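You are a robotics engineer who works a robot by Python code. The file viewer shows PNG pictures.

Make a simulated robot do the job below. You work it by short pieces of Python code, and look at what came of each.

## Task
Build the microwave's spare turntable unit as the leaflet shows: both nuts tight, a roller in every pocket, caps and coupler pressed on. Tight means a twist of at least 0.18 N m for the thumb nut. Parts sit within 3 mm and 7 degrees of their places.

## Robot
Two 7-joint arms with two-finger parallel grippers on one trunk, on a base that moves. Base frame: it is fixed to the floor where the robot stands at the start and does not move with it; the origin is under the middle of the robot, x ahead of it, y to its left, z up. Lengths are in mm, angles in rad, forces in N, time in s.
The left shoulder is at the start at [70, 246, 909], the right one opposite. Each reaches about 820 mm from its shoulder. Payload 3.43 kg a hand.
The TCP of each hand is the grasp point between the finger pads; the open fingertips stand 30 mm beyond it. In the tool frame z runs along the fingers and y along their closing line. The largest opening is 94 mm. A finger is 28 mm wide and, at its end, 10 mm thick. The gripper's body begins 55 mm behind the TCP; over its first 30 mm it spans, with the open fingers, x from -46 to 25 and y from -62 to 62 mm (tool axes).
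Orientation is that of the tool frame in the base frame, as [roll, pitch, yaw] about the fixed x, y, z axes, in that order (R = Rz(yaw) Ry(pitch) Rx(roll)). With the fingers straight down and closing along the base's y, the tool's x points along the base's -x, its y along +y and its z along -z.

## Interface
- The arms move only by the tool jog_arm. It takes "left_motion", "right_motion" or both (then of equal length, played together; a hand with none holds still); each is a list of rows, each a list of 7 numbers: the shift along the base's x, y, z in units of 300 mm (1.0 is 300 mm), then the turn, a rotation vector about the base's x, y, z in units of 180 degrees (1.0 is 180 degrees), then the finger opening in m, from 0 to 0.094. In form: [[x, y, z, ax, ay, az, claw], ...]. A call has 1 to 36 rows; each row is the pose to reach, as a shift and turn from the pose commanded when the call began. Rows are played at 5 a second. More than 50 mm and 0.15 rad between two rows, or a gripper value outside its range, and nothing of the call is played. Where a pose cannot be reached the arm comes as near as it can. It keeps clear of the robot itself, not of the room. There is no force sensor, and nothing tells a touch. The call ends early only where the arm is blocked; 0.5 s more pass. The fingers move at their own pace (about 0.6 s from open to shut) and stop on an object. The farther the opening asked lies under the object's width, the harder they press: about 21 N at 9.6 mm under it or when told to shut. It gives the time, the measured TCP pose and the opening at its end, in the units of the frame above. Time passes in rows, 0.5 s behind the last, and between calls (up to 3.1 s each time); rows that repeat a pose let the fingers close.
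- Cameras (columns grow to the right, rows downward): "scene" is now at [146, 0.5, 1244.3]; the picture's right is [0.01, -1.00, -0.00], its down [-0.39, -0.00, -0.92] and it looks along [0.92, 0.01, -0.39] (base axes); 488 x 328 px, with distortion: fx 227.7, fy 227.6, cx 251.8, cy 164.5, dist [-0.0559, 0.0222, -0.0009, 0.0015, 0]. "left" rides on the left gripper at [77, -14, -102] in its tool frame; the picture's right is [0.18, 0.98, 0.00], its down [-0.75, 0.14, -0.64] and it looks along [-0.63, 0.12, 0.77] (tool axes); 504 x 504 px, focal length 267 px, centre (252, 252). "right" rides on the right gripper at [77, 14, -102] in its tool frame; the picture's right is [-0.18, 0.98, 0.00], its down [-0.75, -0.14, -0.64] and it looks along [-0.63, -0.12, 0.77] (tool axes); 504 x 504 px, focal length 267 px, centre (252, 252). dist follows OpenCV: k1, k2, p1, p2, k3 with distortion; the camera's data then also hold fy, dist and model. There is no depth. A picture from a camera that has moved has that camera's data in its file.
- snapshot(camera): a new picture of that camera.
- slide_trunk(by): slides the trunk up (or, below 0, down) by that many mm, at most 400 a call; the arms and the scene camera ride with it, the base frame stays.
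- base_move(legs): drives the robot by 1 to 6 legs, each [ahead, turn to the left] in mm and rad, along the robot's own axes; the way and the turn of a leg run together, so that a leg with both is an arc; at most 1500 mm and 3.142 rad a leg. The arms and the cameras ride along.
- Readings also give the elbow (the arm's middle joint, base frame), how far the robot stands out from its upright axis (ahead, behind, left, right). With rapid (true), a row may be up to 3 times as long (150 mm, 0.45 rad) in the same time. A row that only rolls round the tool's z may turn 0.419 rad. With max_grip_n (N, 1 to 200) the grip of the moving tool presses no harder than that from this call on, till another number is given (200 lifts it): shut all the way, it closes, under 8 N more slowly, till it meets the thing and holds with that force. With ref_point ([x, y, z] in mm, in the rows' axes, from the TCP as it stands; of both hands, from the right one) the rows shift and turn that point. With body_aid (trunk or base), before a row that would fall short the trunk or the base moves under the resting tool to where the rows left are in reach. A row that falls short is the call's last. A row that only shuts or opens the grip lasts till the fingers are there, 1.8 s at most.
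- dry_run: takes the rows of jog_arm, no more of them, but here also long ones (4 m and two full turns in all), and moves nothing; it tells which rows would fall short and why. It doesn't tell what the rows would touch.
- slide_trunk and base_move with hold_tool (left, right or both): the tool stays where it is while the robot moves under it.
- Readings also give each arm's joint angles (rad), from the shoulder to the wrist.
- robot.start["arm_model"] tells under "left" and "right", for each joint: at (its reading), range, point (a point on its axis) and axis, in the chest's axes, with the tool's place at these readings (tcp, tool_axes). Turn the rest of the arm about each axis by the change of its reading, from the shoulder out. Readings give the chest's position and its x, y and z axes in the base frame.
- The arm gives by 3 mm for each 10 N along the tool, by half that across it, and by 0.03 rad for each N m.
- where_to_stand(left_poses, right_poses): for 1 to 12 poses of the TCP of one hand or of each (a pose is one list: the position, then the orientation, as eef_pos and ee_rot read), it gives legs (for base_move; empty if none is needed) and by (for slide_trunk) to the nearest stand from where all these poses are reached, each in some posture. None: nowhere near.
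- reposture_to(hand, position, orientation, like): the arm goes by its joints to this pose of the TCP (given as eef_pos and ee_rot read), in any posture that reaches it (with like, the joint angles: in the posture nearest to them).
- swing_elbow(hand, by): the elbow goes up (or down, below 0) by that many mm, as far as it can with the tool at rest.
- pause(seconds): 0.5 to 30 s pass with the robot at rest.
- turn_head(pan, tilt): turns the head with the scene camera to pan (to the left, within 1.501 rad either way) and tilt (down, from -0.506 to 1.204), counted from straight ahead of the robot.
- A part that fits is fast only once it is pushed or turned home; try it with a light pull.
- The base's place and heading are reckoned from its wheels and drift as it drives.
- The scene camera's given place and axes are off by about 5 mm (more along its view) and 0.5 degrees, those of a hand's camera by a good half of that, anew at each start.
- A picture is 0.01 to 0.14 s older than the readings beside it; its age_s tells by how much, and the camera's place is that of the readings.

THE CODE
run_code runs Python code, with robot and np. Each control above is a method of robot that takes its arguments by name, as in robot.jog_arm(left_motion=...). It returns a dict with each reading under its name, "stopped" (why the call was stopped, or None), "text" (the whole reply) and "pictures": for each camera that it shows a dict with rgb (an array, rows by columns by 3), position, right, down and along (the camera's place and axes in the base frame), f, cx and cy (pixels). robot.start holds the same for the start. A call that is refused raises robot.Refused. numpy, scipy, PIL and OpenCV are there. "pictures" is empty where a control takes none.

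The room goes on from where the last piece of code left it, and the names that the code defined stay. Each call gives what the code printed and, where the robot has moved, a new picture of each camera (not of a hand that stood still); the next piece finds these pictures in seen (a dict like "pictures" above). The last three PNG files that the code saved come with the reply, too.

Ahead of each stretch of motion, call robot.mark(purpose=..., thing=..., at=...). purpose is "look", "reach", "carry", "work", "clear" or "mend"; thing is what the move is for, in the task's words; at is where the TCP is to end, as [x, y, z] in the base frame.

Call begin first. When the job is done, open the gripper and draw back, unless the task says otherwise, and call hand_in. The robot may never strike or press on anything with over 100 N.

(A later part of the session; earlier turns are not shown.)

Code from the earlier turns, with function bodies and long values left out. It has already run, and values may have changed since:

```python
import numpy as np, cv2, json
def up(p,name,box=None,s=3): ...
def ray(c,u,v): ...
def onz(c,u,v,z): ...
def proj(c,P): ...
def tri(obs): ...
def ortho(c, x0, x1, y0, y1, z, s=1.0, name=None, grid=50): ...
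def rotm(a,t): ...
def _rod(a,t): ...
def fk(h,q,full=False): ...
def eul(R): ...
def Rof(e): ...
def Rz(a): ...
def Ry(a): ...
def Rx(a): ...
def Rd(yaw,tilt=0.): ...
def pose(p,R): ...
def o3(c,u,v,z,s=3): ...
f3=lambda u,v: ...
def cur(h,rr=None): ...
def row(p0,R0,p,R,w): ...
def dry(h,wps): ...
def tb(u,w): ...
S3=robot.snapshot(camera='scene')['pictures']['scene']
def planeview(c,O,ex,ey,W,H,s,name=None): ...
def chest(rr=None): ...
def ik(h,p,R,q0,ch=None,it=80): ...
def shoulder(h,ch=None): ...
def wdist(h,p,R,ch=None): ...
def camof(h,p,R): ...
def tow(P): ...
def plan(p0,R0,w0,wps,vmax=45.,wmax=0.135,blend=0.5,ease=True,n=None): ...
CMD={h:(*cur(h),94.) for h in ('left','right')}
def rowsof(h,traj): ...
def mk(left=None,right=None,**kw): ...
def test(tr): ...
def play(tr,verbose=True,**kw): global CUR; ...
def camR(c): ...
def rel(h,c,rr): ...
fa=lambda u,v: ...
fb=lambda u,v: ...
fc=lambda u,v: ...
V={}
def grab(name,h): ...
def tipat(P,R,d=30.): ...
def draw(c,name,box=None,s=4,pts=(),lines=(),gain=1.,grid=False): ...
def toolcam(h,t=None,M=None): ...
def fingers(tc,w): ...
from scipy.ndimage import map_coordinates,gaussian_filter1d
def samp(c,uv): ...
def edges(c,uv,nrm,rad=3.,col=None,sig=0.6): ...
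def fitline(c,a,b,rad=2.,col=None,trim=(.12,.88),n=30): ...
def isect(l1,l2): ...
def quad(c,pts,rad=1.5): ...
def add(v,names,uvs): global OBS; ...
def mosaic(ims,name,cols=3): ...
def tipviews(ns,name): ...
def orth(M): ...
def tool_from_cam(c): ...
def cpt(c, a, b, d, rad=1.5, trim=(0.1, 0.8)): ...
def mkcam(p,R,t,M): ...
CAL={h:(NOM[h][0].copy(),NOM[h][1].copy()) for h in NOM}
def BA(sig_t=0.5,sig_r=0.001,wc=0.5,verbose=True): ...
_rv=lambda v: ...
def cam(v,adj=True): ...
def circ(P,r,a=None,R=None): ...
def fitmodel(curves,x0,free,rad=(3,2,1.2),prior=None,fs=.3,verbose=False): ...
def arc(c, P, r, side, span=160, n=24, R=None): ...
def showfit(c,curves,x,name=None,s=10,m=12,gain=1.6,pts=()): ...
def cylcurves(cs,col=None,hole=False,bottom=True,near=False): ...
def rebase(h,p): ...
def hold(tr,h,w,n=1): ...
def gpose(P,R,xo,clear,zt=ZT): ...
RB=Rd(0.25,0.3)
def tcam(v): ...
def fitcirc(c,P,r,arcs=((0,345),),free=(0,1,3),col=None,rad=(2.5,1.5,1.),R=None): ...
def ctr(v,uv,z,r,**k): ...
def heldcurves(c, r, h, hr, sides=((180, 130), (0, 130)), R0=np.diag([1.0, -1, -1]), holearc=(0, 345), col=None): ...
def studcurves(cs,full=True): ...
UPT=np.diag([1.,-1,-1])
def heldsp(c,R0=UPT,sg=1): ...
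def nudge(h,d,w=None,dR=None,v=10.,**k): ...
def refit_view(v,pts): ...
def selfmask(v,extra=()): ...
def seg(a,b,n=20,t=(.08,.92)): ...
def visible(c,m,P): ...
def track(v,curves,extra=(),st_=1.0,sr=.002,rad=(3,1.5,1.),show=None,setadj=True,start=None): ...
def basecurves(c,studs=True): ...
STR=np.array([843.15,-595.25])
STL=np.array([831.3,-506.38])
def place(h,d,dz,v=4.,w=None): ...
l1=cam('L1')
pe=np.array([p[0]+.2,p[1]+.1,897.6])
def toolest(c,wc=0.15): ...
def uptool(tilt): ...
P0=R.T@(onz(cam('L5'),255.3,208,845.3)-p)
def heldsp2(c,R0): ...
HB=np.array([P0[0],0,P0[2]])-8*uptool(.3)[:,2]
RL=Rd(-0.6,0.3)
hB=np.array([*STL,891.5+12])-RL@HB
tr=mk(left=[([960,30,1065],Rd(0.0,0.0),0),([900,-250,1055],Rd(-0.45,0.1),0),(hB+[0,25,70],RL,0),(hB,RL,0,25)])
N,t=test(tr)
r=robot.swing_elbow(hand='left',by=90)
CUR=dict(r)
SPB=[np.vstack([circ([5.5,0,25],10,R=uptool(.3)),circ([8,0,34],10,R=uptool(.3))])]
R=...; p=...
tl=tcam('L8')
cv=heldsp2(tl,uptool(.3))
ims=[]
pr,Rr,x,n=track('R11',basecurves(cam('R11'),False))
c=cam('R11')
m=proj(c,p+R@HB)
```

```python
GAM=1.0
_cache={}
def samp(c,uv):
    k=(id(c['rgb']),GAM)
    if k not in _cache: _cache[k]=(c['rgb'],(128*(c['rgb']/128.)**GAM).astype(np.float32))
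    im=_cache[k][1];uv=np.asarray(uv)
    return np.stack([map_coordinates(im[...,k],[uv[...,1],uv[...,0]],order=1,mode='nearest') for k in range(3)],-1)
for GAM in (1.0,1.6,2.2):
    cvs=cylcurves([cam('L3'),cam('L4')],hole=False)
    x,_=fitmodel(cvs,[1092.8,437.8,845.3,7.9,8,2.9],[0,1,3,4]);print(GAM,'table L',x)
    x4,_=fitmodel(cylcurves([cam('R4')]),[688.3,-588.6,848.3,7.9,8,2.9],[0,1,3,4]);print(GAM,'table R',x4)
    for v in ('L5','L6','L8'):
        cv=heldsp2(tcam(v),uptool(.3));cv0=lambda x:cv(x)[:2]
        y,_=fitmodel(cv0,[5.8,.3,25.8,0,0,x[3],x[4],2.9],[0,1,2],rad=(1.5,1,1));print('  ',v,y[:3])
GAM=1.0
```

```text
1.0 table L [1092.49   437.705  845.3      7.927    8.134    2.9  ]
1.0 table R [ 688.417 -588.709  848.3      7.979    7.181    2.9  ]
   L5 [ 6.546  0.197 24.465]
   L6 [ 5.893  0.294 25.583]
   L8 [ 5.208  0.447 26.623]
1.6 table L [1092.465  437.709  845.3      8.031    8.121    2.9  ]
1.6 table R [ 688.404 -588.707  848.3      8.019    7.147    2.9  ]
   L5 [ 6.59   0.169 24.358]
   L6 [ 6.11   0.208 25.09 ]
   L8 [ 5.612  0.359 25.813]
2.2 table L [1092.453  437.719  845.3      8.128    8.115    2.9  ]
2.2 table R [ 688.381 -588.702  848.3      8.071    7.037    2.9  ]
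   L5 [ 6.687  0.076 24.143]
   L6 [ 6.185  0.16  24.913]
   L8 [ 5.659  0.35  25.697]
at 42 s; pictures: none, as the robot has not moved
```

```python
GAM=1.6
HB=np.array([5.95,0.2,25.3])-8.1*uptool(.3)[:,2];print(HB)
def offset(v,H,T,curves,extra=(),**k):
    p,R,x,n=track(v,curves,extra,st_=2,sr=.003,rad=(4,2,1.2,1),**k)
    d=np.array(T,float)-(p+R@H);print(v,'track',x.round(2),n,'adj-cmd',(p-V[v]['cmd'][0]).round(2),'to go',d.round(2));return d
d=offset('L8',HB,[*STL,893.5],basecurves(cam('L8')),SPB)
def lower(h,d,v=6.):
    p,R,w=CMD[h];return mk(**{h:[(p+[d[0],d[1],d[2]*.35],R,w,v),(p+d,R,w,v)]},blend=0)
robot.mark(purpose="carry",thing="far spacer",at=[829,-504,903])
play(lower('left',d));grab('L9','left')
d=offset('L9',HB,[*STL,891.5],basecurves(cam('L9')),SPB)
draw(V['L9'],'a.png',(220,140,295,230),11,gain=1.5);
```

```text
[ 8.344  0.2   33.038]
L8 track [-0.82 -1.98  0.38  0.2  -1.68  1.53] 89 adj-cmd [-0.27 -1.15 -1.11] to go [  1.58   0.09 -10.54]
left pos [ 828.5 -504.2  928.6] err [-1.5  0.1 -0. ] rot err [-0.003 -0.     0.006] w 14.7 q [1.59, 0.229, 1.534, 1.548, -1.292, -1.784, 1.941] elbow [883.3, -152.9, 1121.0] chest z 1114.8 t 43.1
L9 track [ 0.48 -1.02 -0.39 -0.26 -0.04  1.14] 89 adj-cmd [-1.   -0.99 -0.27] to go [ 0.7  -0.14 -2.84]
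at 43 s; pictures: scene, left, a.png
```

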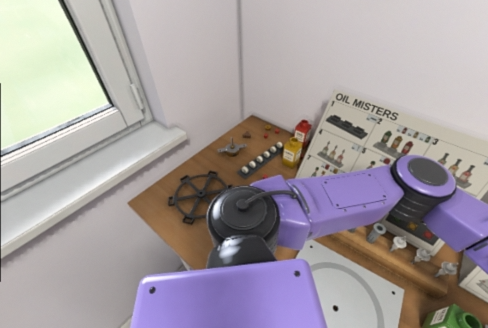

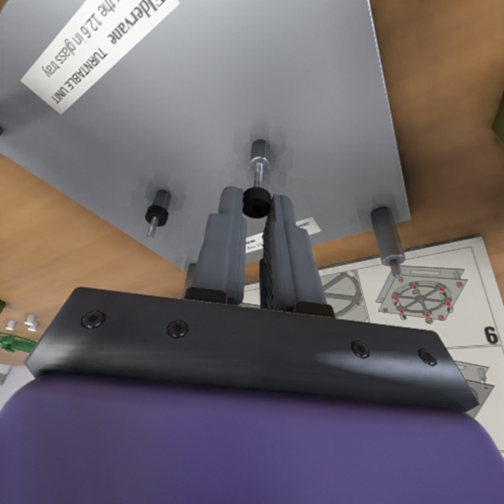

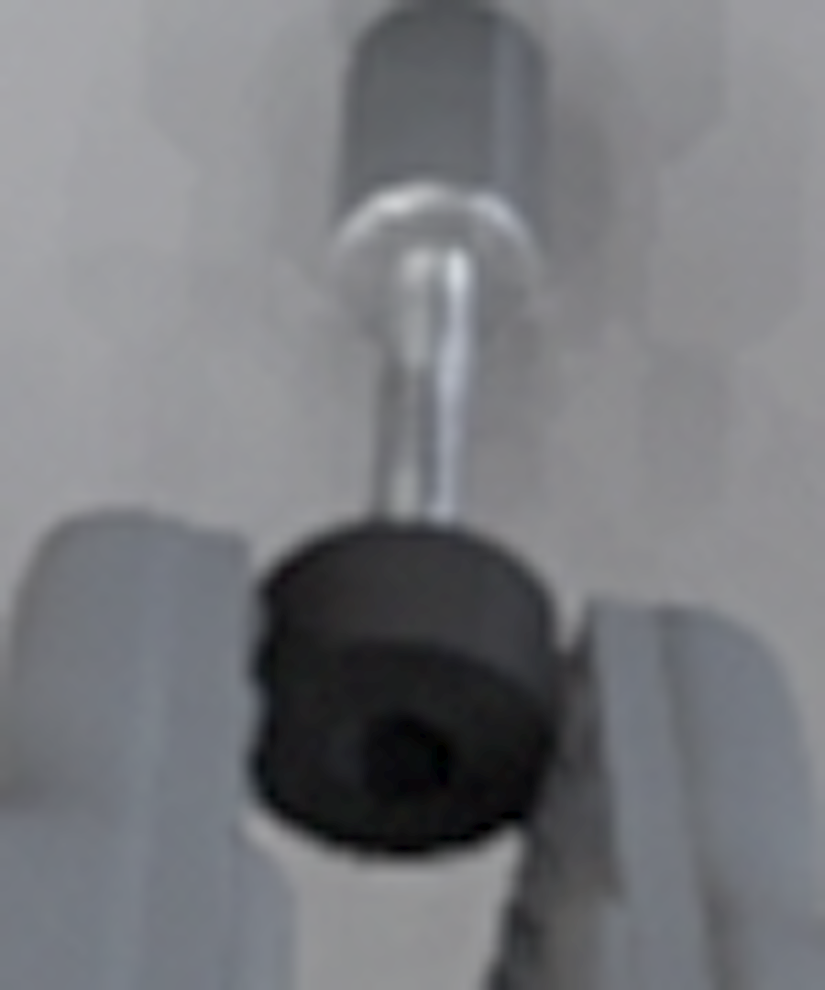

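```python
play(place('left',d,-10));grab('L10','left')
d=offset('L10',HB,[*STL,866.2],basecurves(cam('L10')),SPB)
draw(V['L10'],'a.png',(220,150,295,235),11,gain=1.5);
```

```text
left pos [ 830.3 -504.1  923. ] err [-0.4  0.4  4.4] rot err [-0.006 -0.006  0.004] w 14.7 q [1.581, 0.225, 1.524, 1.543, -1.312, -1.765, 1.934] elbow [882.4, -152.2, 1117.2] chest z 1115.1 t 44.0
L10 track [-0.39 -1.71 -0.5  -0.33 -0.3   2.77] 90 adj-cmd [-0.84 -1.6   3.86] to go [ -0.3    0.72 -22.28]
at 44 s; pictures: scene, left, a.png
```

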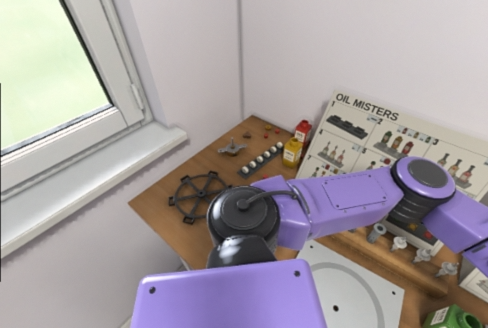

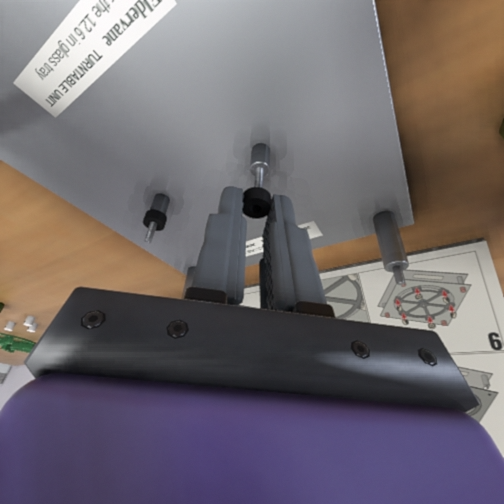

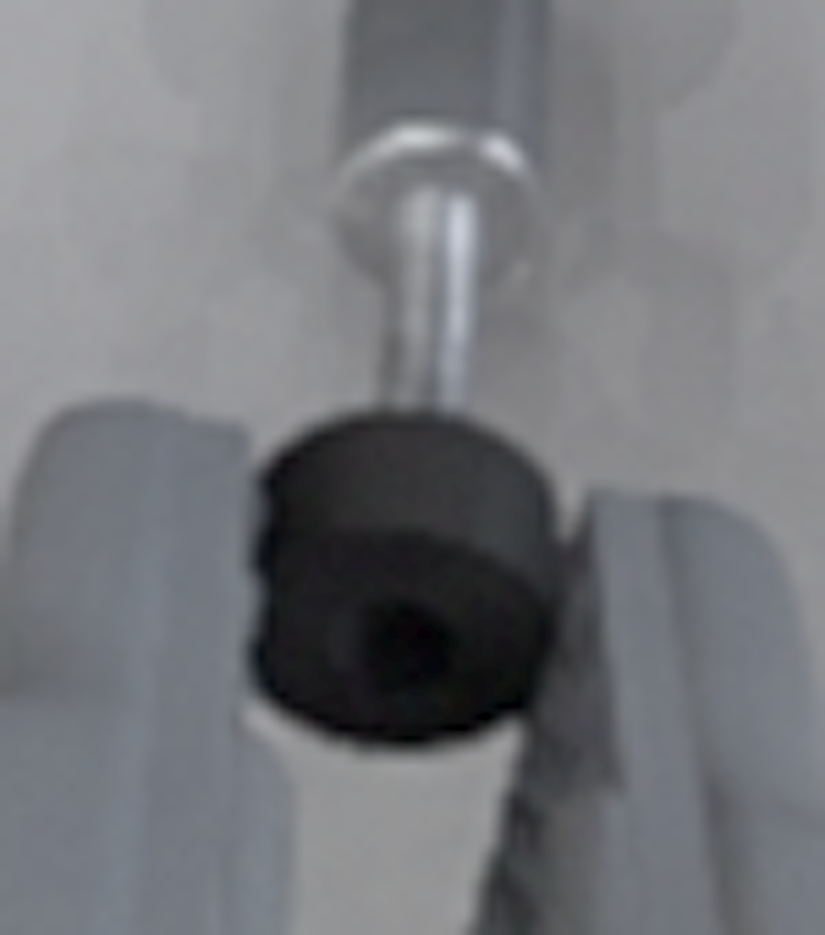

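```python
grab('L11','left');d=offset('L11',HB,[*STL,866.2],basecurves(cam('L11')),SPB)
track('R9',basecurves(cam('R9')));
ims=[]
for v,P in (('L8',STL),('R7',STL),('R9',STL),('R9',STR),('L8',STR),('R8',STL)):
    c=cam(v);m=proj(c,[*P,887])
    ims.append(draw(c,None,(m[0]-14,m[1]-14,m[0]+14,m[1]+14),17,lines=[proj(c,circ([*P,891.5],1.7)),proj(c,circ([*P,889],2.5))]))
mosaic(ims,'a.png',3)
p,R=V['R9']['adj'];print(p,R.T@(np.array([*STR,870])-p))
```

```text
L11 track [-0.39 -1.72 -0.51 -0.3  -0.34  2.72] 90 adj-cmd [-0.84 -1.62  3.85] to go [ -0.31   0.74 -22.28]
[ 842.81  -595.654  896.543] [-0.457  0.274 26.543]
at 44 s; pictures: a.png
```

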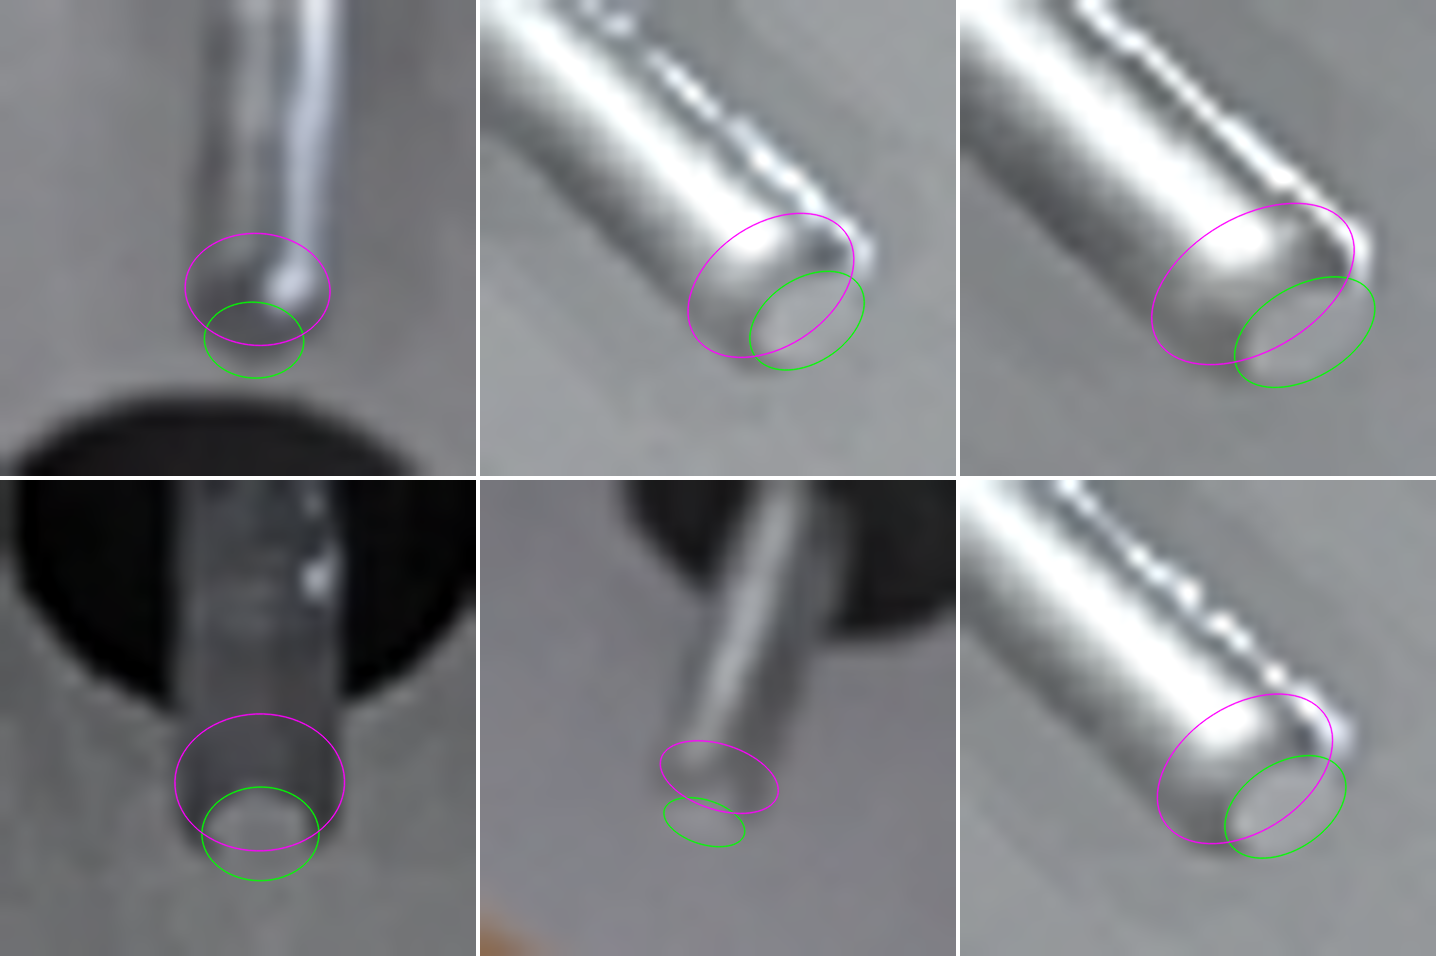

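```python
p,R,w=CMD['left'];dd=np.array([d[0],d[1],0])*1.2
robot.mark(purpose="mend",thing="far spacer",at=[829,-504,918])
play({'left':[(p+dd*.5+[0,0,2.5],R,0),(p+dd+[0,0,3],R,0),(p+dd+[0,0,1.5],R,0),(p+dd,R,0),(p+dd,R,0)]});grab('L12','left')
d=offset('L12',HB,[*STL,866.2],basecurves(cam('L12')),SPB)
draw(V['L12'],'a.png',(220,150,295,235),11,gain=1.5);
```

```text
left pos [ 829.6 -504.9  922.8] err [-0.7 -1.3  4.2] rot err [-0.006 -0.006  0.004] w 14.7 q [1.585, 0.23, 1.522, 1.55, -1.312, -1.761, 1.936] elbow [883.4, -150.2, 1119.2] chest z 1115.4 t 45.1
L12 track [ 0.23 -0.67 -0.14 -0.08 -0.28  3.61] 91 adj-cmd [-0.53 -1.92  3.88] to go [ -0.22   0.18 -22.3 ]
at 45 s; pictures: scene, a.png
```

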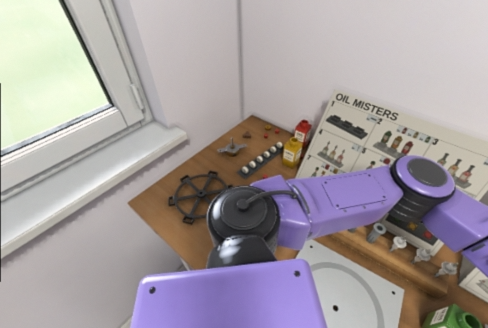

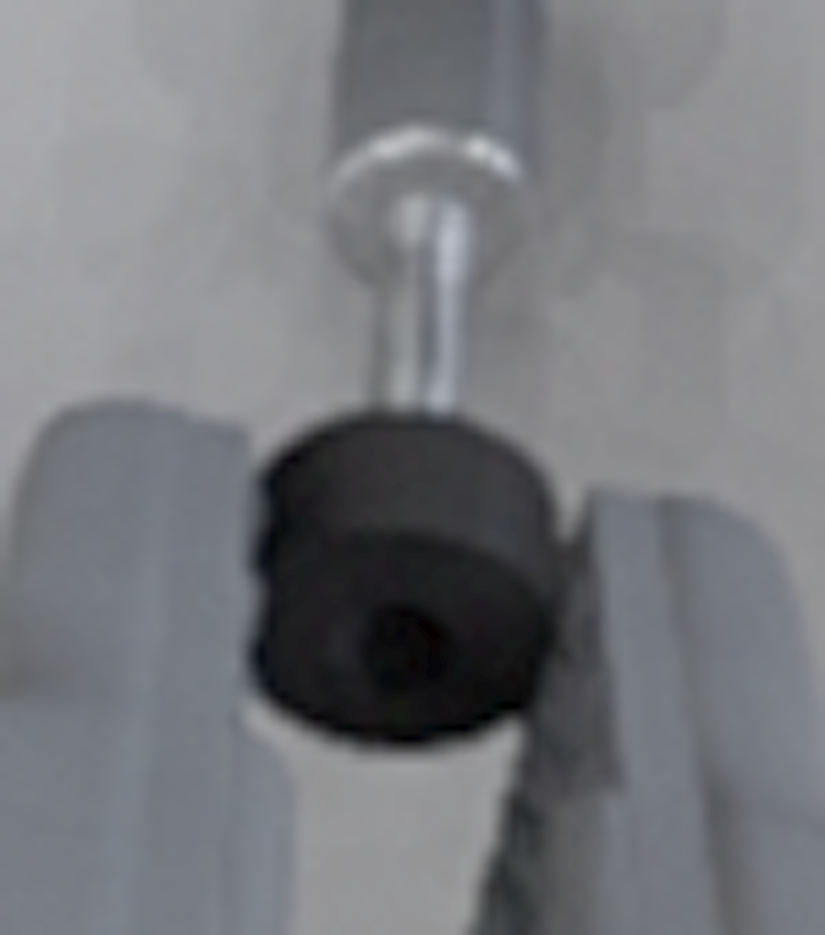

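```python
tC=CAL['left'][0];u=(HB-tC);u/=np.linalg.norm(u);HB2=HB-u*2.3/(-(RL@u)[2]);print(HB2,RL@(HB-HB2))
d=offset('L12',HB2,[*STL,866.2],basecurves(cam('L12')),SPB)
p,R,w=CMD['left'];dd=np.array([d[0],d[1],0])
play({'left':[(p+dd*.1+[0,0,4.5],R,0),(p+dd+[0,0,4.7],R,0),(p+dd+[0,0,3],R,0),(p+dd+[0,0,1],R,0),(p+dd,R,0)]});grab('L13','left')
d=offset('L13',HB2,[*STL,866.2],basecurves(cam('L13')),SPB)
draw(V['L13'],'a.png',(220,150,295,235),11,gain=1.5);
```

```text
[ 9.854 -0.12  30.163] [ 2.073 -1.031 -2.3  ]
L12 track [ 0.23 -0.67 -0.14 -0.09 -0.28  3.61] 91 adj-cmd [-0.53 -1.92  3.88] to go [  1.86  -0.86 -24.59]
left pos [ 831.8 -502.8  922.8] err [-0.4  1.6  4.2] rot err [-0.004 -0.001  0.004] w 14.7 q [1.585, 0.234, 1.529, 1.545, -1.304, -1.77, 1.93] elbow [887.2, -150.0, 1115.7] chest z 1112.1 t 46.4
L13 track [ 0.53 -1.53 -0.28 -0.2  -1.24  3.5 ] 89 adj-cmd [0.24 0.   3.84] to go [ -0.69  -1.99 -24.55]
at 46 s; pictures: scene, a.png
```

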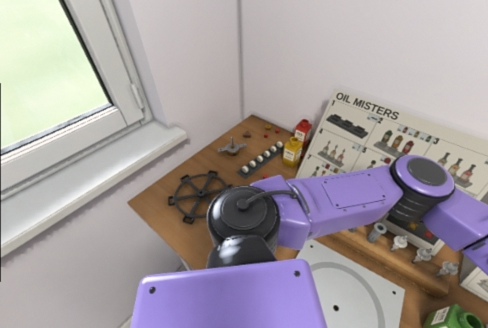

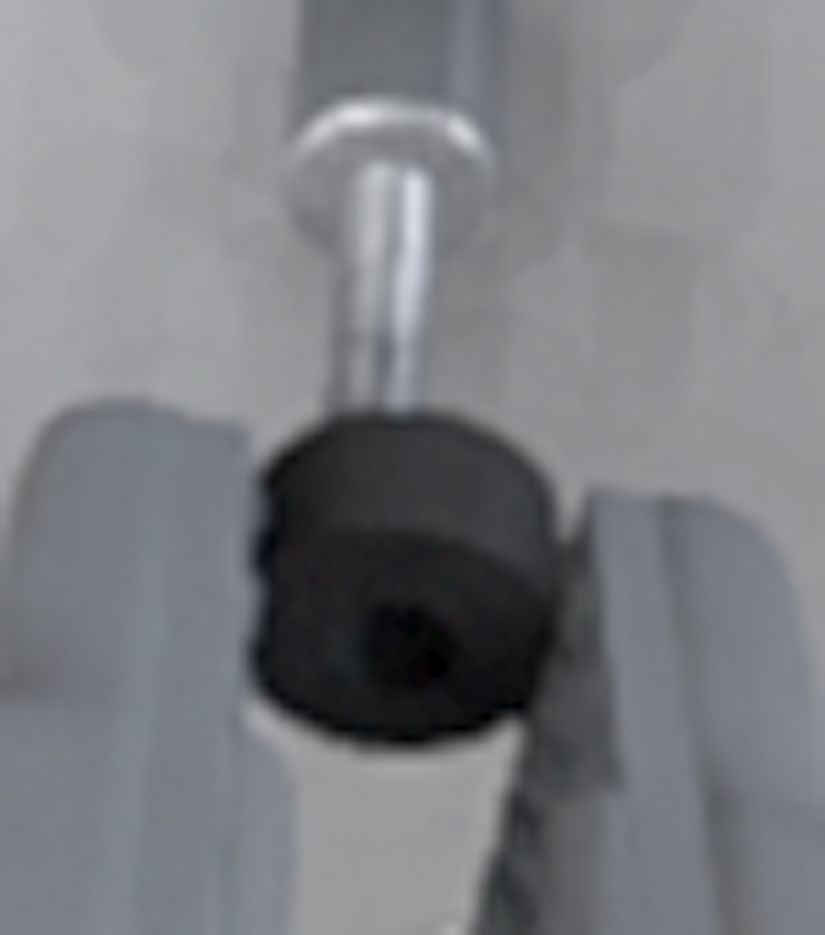

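```python
p,R,w=CMD['left'];dd=np.array([d[0],d[1],0])*1.1
play({'left':[(p+dd*.25+[0,0,2],R,0),(p+dd*.5+[0,0,2],R,0),(p+dd*.75+[0,0,2],R,0),(p+dd+[0,0,2],R,0),(p+dd+[0,0,1],R,0),(p+dd,R,0)]});grab('L14','left')
d=offset('L14',HB2,[*STL,866.2],basecurves(cam('L14')),SPB)
draw(V['L14'],'a.png',(220,150,295,235),11,gain=1.5);
```

```text
left pos [ 831.5 -506.9  921.1] err [ 0.1 -0.3  2.5] rot err [-0.004  0.     0.   ] w 14.7 q [1.583, 0.225, 1.525, 1.536, -1.306, -1.766, 1.929] elbow [884.7, -154.6, 1115.6] chest z 1112.1 t 47.9
L14 track [-0.13 -0.14 -0.69  0.29 -1.34  4.59] 88 adj-cmd [-0.03 -0.29  1.56] to go [  0.35   0.44 -22.27]
at 48 s; pictures: scene, a.png
```

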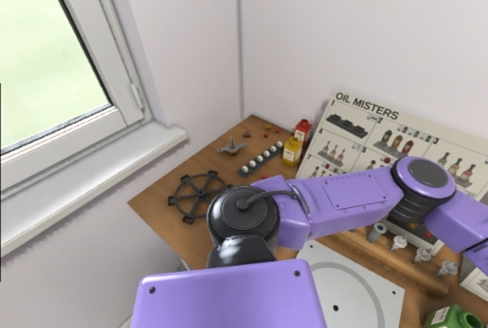

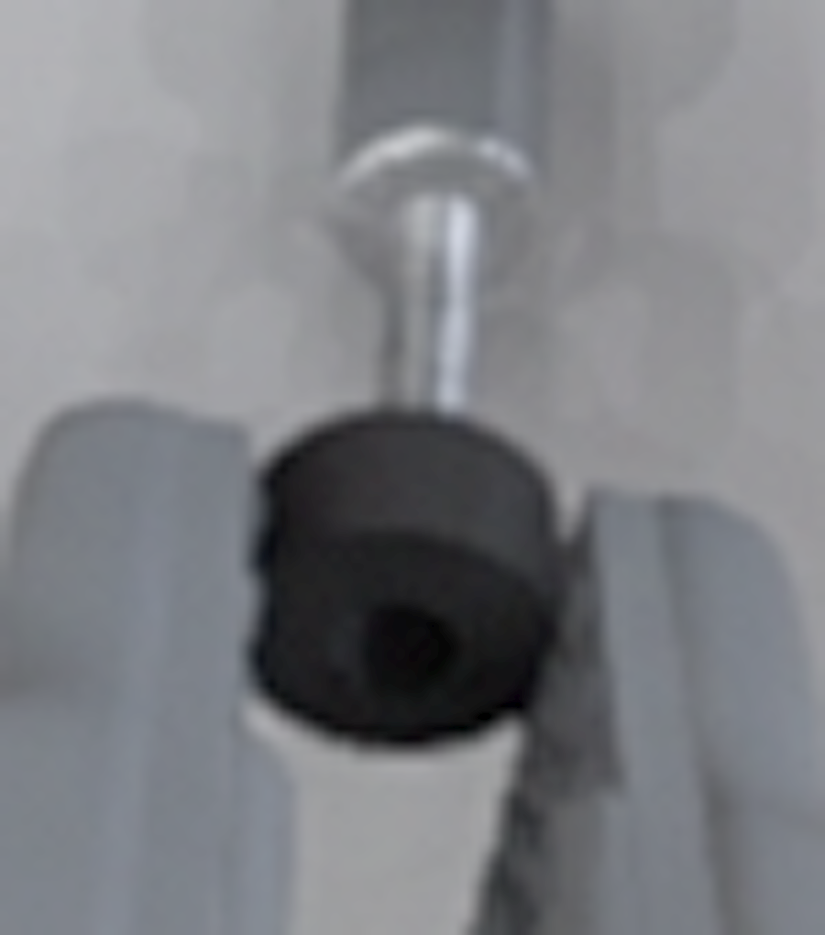

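```python
p,R,w=CMD['left'];pe=p+[0.35,0.45,-20.9]
robot.mark(purpose="carry",thing="far spacer",at=list(map(float,pe)))
tr=mk(left=[(p+[0.35,0.45,-4],R,0,4),(pe,R,0,7)],blend=0);hold(tr,'left',0);play(tr);grab('L15','left')
d=offset('L15',HB2,[*STL,866.2],basecurves(cam('L15'),False),SPB)
if abs(d[2])<2:
    play({'left':[(pe,R,30)]});grab('L16','left')
    draw(V['L16'],'a.png',(200,150,310,250),9,gain=1.5);
```

```text
left pos [ 832.3 -505.9  897.7] err [ 0.5  0.3 -0. ] rot err [-0.004  0.     0.   ] w 14.7 q [1.557, 0.222, 1.494, 1.531, -1.353, -1.717, 1.918] elbow [886.6, -155.7, 1106.2] chest z 1112.1 t 49.5
L15 track [-0.83 -0.41  0.8  -0.09  0.73  4.63] 52 adj-cmd [-0.3  -0.21  0.69] to go [ 0.36 -0.09 -0.5 ]
left pos [ 832.3 -506.   897.4] err [ 0.5  0.2 -0.3] rot err [-0.004  0.     0.   ] w 29.7 q [1.557, 0.222, 1.494, 1.529, -1.353, -1.717, 1.916] elbow [881.8, -151.9, 1104.7] chest z 1112.1 t 50.0
at 50 s; pictures: scene, left, a.png
```

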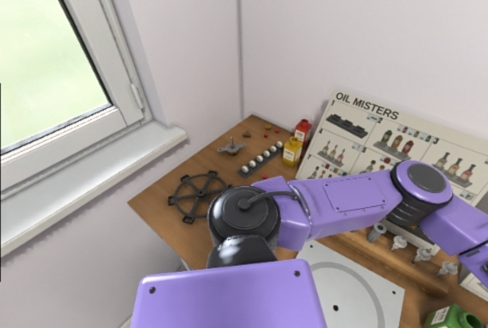

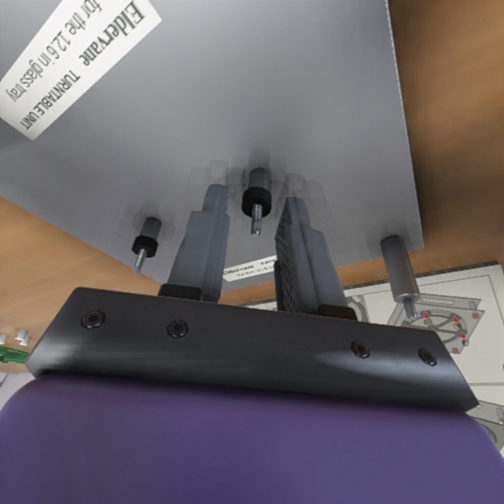

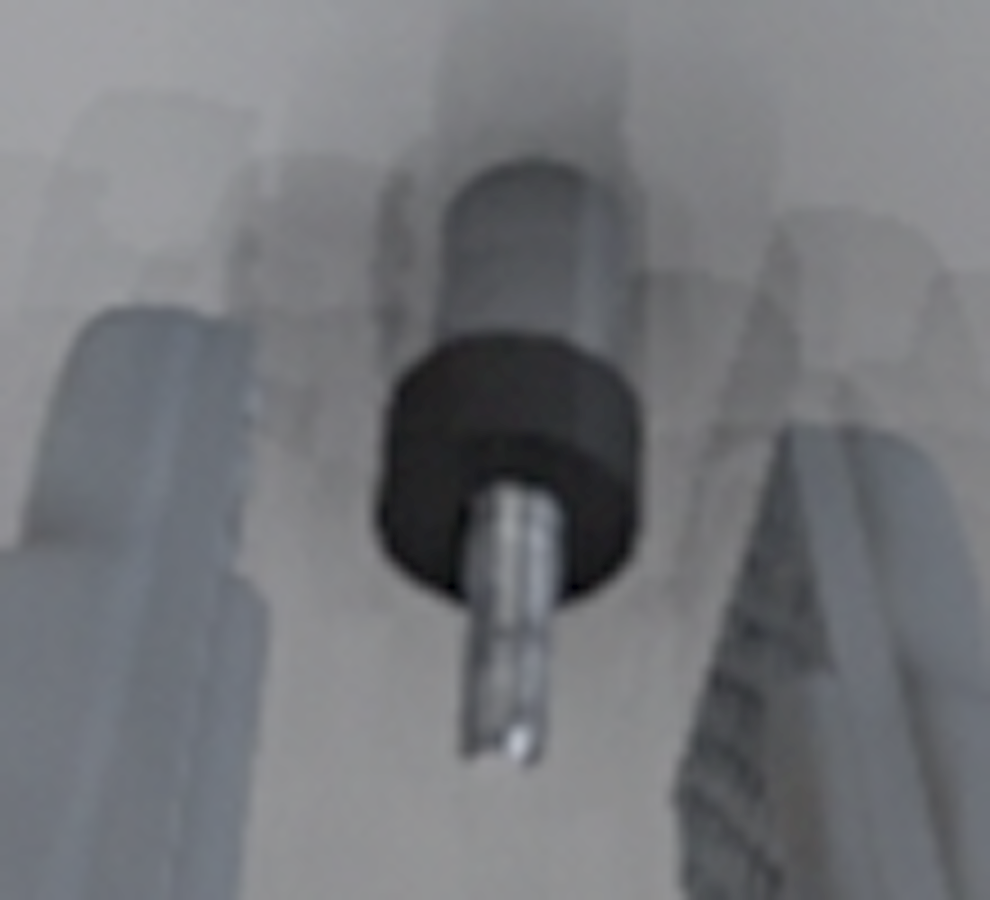

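```python
ims=[]
for v in ('L2','L6'):
    c=cam(v);m=proj(c,[910,372,865]);ims.append(draw(c,None,(m[0]-62,m[1]-48,m[0]+62,m[1]+48),6,grid=True,gain=1.2))
mosaic(ims,'a.png',2)
for a,b in (((352.7,115),(400,130)),((278,149),(321.3,175.5)),((319.7,152),(371.5,174.5))): print(tri([(cam('L2'),*a),(cam('L6'),*b)]))
```

```text
(array([868.074, 386.141, 865.268]), [0.72, 0.72])
(array([944.457, 342.76 , 873.255]), [0.34, 0.34])
(array([907.876, 366.387, 912.319]), [0.74, 0.74])
at 50 s; pictures: a.png
```

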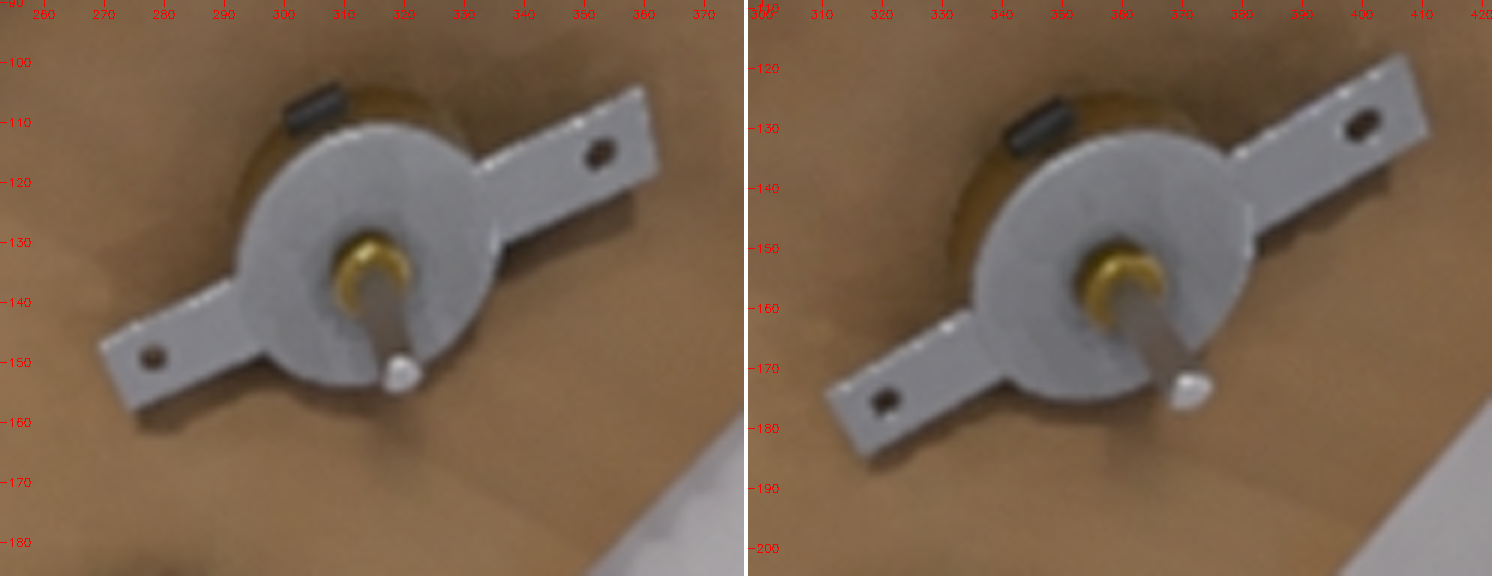

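```python
for z in (860,864,868):
    for v,a,b in (('L2',(352.7,115),(278,149)),('L6',(400.2,129.3),(320.5,175.5))):
        A,B=onz(cam(v),*a,z),onz(cam(v),*b,z);print(z,v,(A+B)/2,np.linalg.norm(A-B).round(1),np.arctan2(*(B-A)[1::-1]).round(3))
RM=Rd(-0.49);hM=np.array([908,367,950.])
p,R,w=CMD['left']
tr=mk(left=[(p+[0,0,45],R,32,25),([860,-400,1040],Rd(-0.55,0.1),45),([945,-200,1055],Rd(-0.5),55),([965,30,1050],RM,65),([935,260,1020],RM,72),(hM+[0,-8,15],RM,74),(hM,RM,74,25)])
N,t=test(tr);print(N,t)
if 'every row' in t:
    robot.mark(purpose="reach",thing="motor",at=[908,367,884])
    play(tr);grab('L17','left')
    draw(V['L17'],'a.png',(150,80,370,290),6,grid=True)
```

```text
860 L2 [908.217 367.744 860.   ] 90.6 -0.472
860 L6 [908.963 368.721 860.   ] 90.9 -0.468
864 L2 [907.363 366.135 864.   ] 89.5 -0.472
864 L6 [908.226 366.591 864.   ] 89.6 -0.468
868 L2 [906.508 364.526 868.   ] 88.4 -0.472
868 L6 [907.489 364.461 868.   ] 88.4 -0.468
26 every row is in reach
left pos [908.6 368.3 950.3] err [0.6 1.3 0.3] rot err [ 0.    -0.001 -0.001] w 74.0 q [1.948, 2.457, 1.648, 1.656, -0.902, -2.447, 0.243] elbow [603.4, 272.3, 1039.7] chest z 1112.3 t 55.8
at 56 s; pictures: scene, left, a.png
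```

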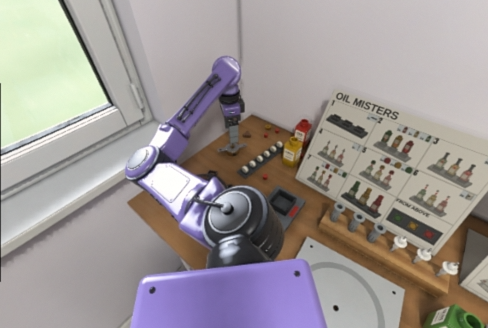

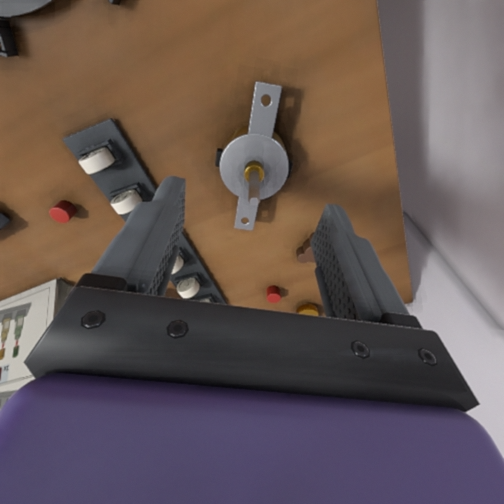

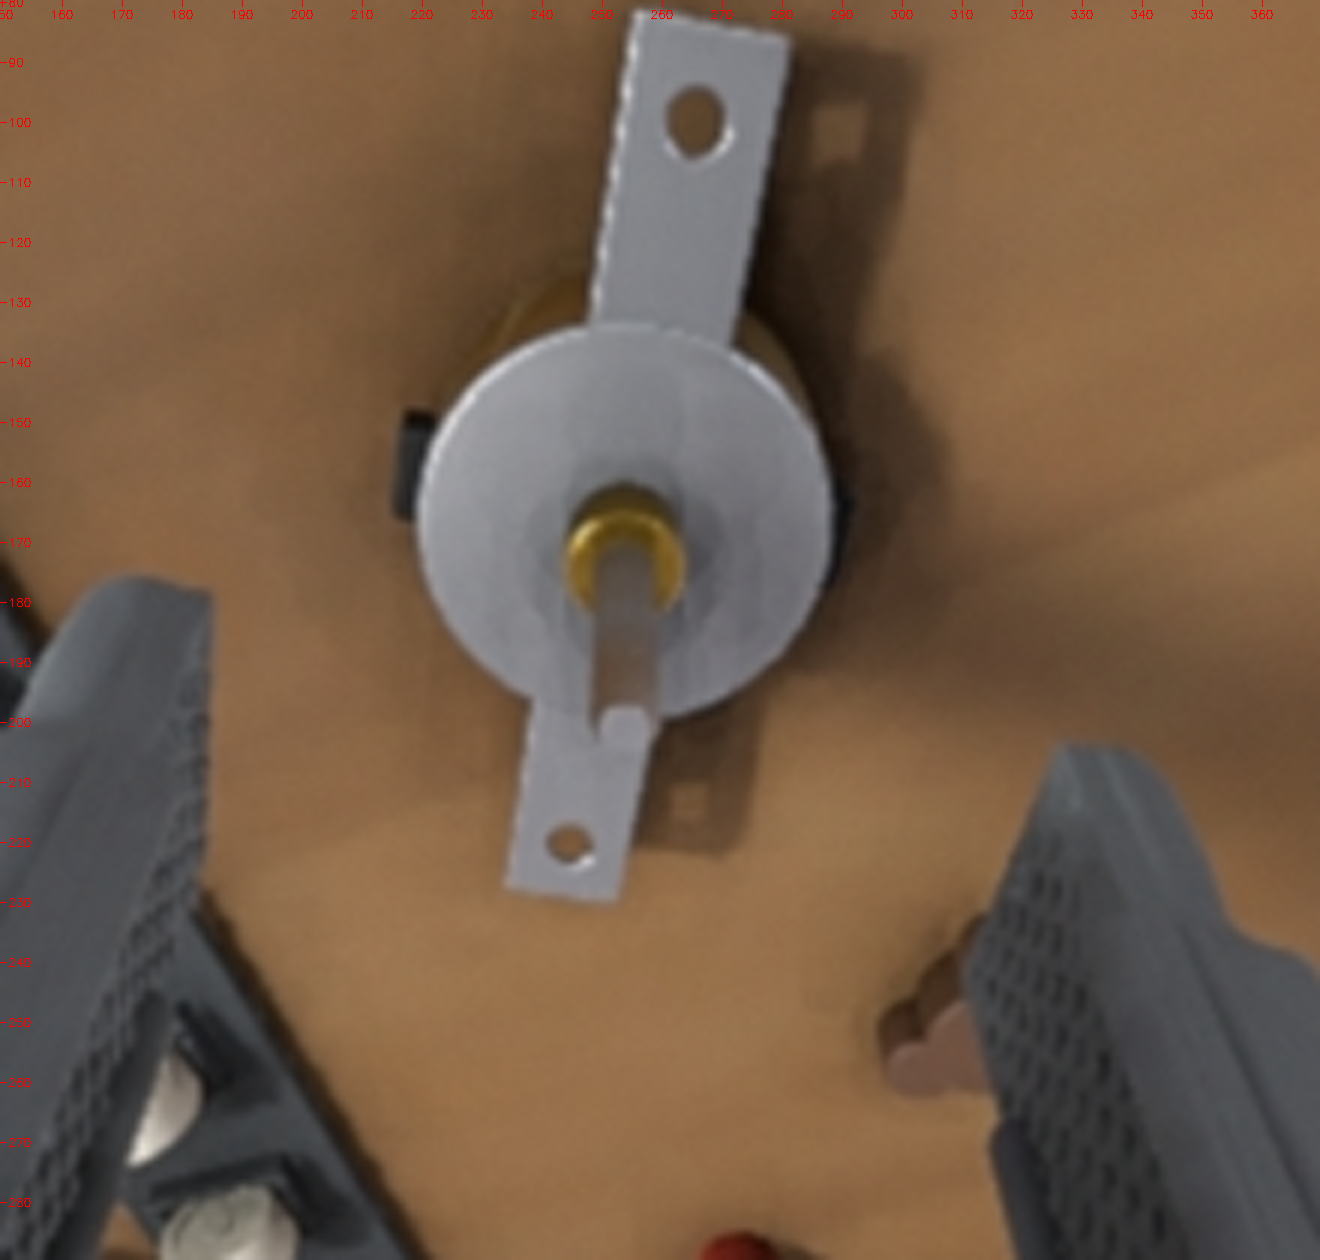

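```python
def motorcurves(cs,Rup=np.eye(3),which='all'):
    # x: centre of ear top plane (3), yaw, half spacing, hole r, ear half width, ear half length, flange r, pitch, roll
    def f(x):
        R=Rup@Rz(x[3])@Ry(x[9])@Rx(x[10]);P=x[:3];W=lambda a:P+np.array(a)@R.T;o=[]
        for c in cs:
            for s in (-1,1):
                o.append((c,circ(W([s*x[4],0,0]),x[5],np.linspace(0,2*np.pi,20),R),None,.7))
                o.append((c,seg(W([s*x[7],-x[6],0]),W([s*x[7],x[6],0]),10,(.15,.85)),None,1))
                for t in (-1,1): o.append((c,seg(W([s*(30 if s<0 else 36),t*x[6],0]),W([s*x[7],t*x[6],0]),12),None,1))
        return o
    return f
c=cam('L17');cv=motorcurves([c])
xm,_=fitmodel(cv,[908,366.5,864,-0.47,44.85,3.2,7.5,55,25,0,0],[0,1,2,3,5,6,7],rad=(4,2,1.2,1),verbose=True);print(xm)
xf,cvf=fitcirc(c,[*xm[:2],864.5],25,arcs=((90,110),(-90,110)),free=(0,1,3));print('flange',xf)
xx,_=fitmodel(motorcurves([c,cam('L6'),cam('L2')]),xm,[0,1,2,3,4,5,6,7],verbose=True);print(xx)
o,dd=ray(c,253.6,201);t=(xm[:2]-o[:2])@dd[:2]/(dd[:2]@dd[:2]);print('shaft top',o+t*dd)
showfit(c,cv,xm,'a.png',s=6,gain=1);
```

```text
rms 0.114 med 0.068
[907.278 368.808 862.23   -0.468  44.85    3.167   8.039  53.673  25.      0.      0.   ]
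flange [906.484 369.19  864.5    24.632]
rms 0.302 med 0.152
[908.611 368.413 859.205  -0.468  45.461   3.048   8.203  54.56   25.      0.      0.   ]
shaft top [907.309 368.909 909.533]
at 56 s; pictures: a.png
```

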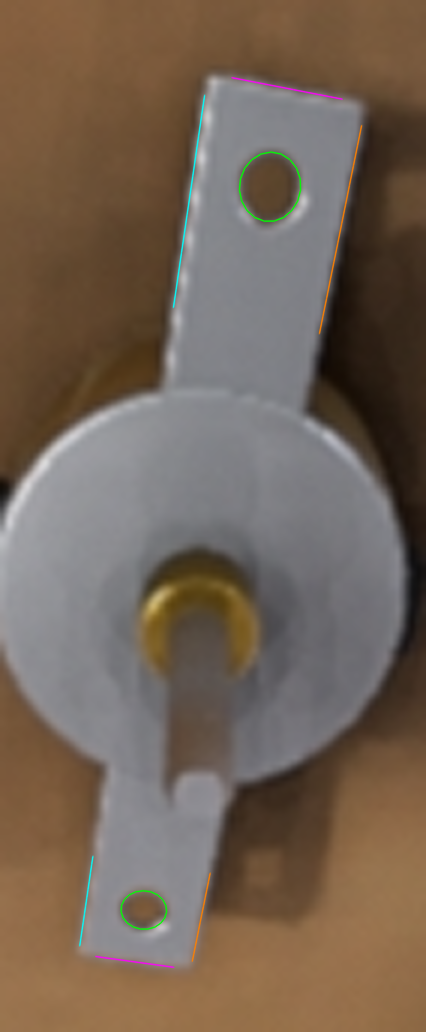

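```python
RM=Rd(-0.468);off=toolest(V['L17'])[0]-CMD['left'][0];gM=np.array([907.3,368.8,875.5])-off*.5;print(off)
tr=mk(left=[(gM+[0,0,35],RM,72,30),(gM,RM,70,15)]);hold(tr,'left',70);hold(tr,'left',0)
N,t=test(tr);print(N,t)
if 'every row' in t:
    play(tr);grab('L18','left')
    tl=tcam('L18');cvm=motorcurves([tl],UPT)
    hm,_=fitmodel(cvm,[0,0,13.5,0,44.85,3.17,8.04,53.7,25,0,0],[0,1,2,3],rad=(5,3,1.2,1),verbose=True);print(hm)
    showfit(tl,cvm,hm,'a.png',s=5,gain=1,m=50)
```

```text
[0.629 1.079 0.36 ]
8 every row is in reach
left pos [907.  367.4 875.2] err [ 0.  -0.9 -0.1] rot err [ 0.001 -0.     0.002] w 57.3 q [2.166, 2.534, 1.473, 1.651, -1.176, -2.344, 0.126] elbow [601.9, 250.3, 987.9] chest z 1112.0 t 58.5
rms 0.221 med 0.119
[-0.046 -0.274 12.075 -0.002 44.85   3.17   8.04  53.7   25.     0.     0.   ]
at 59 s; pictures: scene, left, a.png
```

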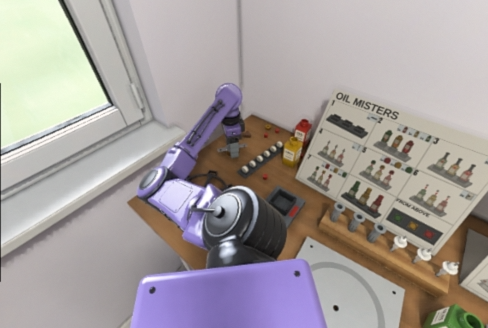

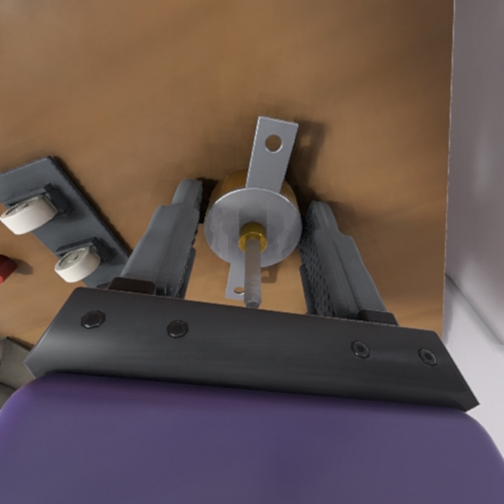

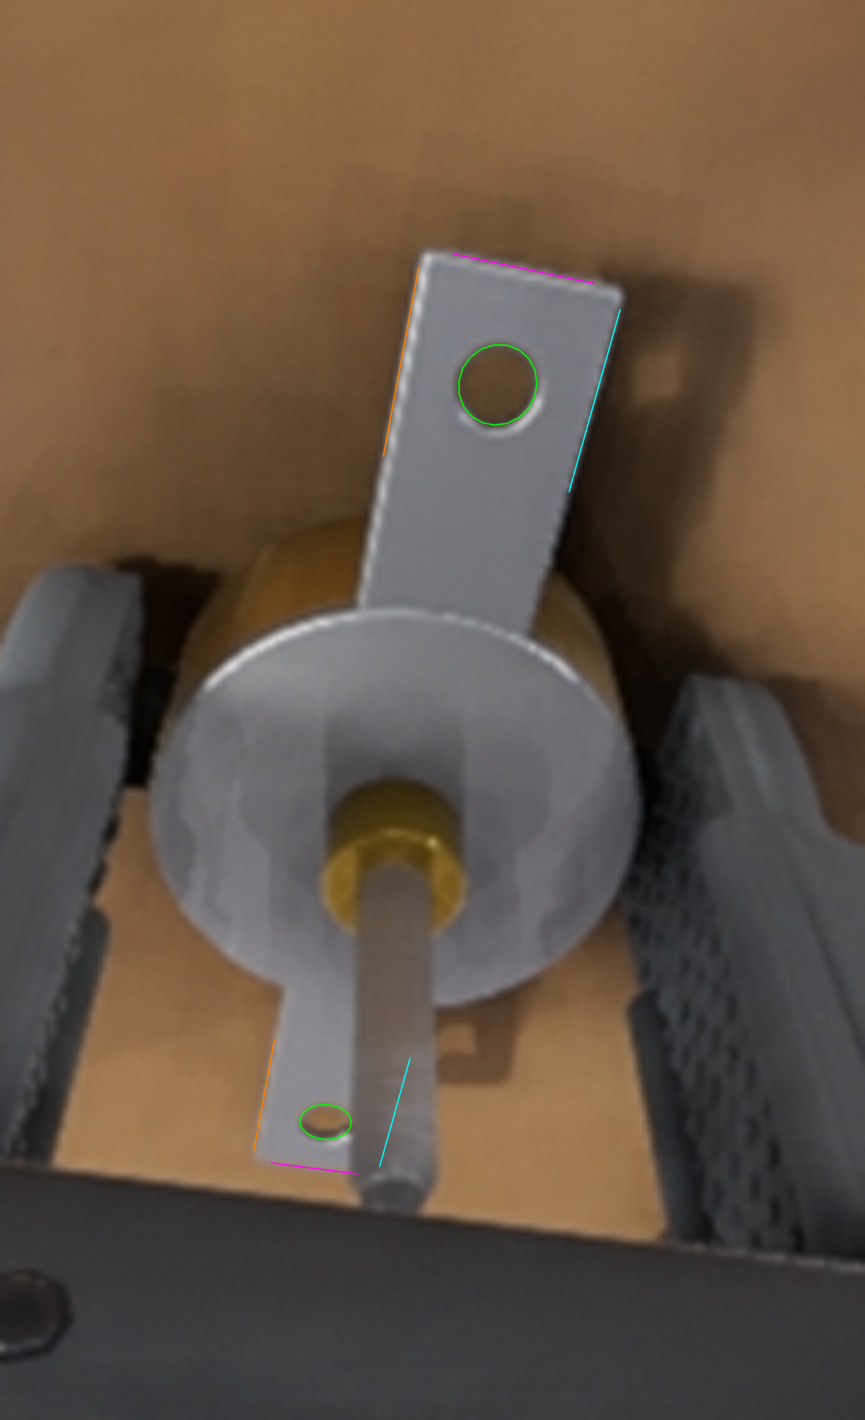

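```python
def trunk(by):
    global CUR
    z0=CUR['chest position'][2];r=robot.slide_trunk(by=by);CUR=dict(r);dz=r['chest position'][2]-z0
    for h in CMD: CMD[h]=(CMD[h][0]+[0,0,dz],CMD[h][1],CMD[h][2]);print(h,r[h+'_eef_pos'],CMD[h][0])
    return r
CEN=(STL+STR)/2;YS=np.arctan2(*(STR-STL)[::-1]);RP=Rd(YS);hP=np.array([*CEN,891.3+14.2+12])
robot.mark(purpose="carry",thing="motor",at=list(map(float,hP)))
trunk(70)
tr=mk(left=[([925,290,1030],Rd(-0.5),0),([965,30,1055],Rd(-0.7),0),([930,-250,1055],Rd(-1.15),0),(hP+[8,55,95],RP,0),(hP+[0,0,45],RP,0,35),(hP,RP,0,20)])
N,t=test(tr);print(N,t)
if 'every row' in t:
    play(tr);grab('L19','left')
    draw(V['L19'],'a.png',(0,0,504,330),3)
```

```text
left [907.3, 368.3, 944.6] [906.985 368.26  946.22 ]
right [719.7, -641.2, 1079.5] [ 720.  -640.  1080.9]
27 every row is in reach
left pos [ 837.9 -551.   915.4] err [ 0.7 -0.2 -2.1] rot err [ 0.006  0.003 -0.004] w 57.3 q [1.414, -0.066, 1.58, 0.911, -1.141, -1.805, 0.754] elbow [830.3, -215.5, 1137.0] chest z 1181.4 t 65.7
at 66 s; pictures: scene, right, left, a.png
```

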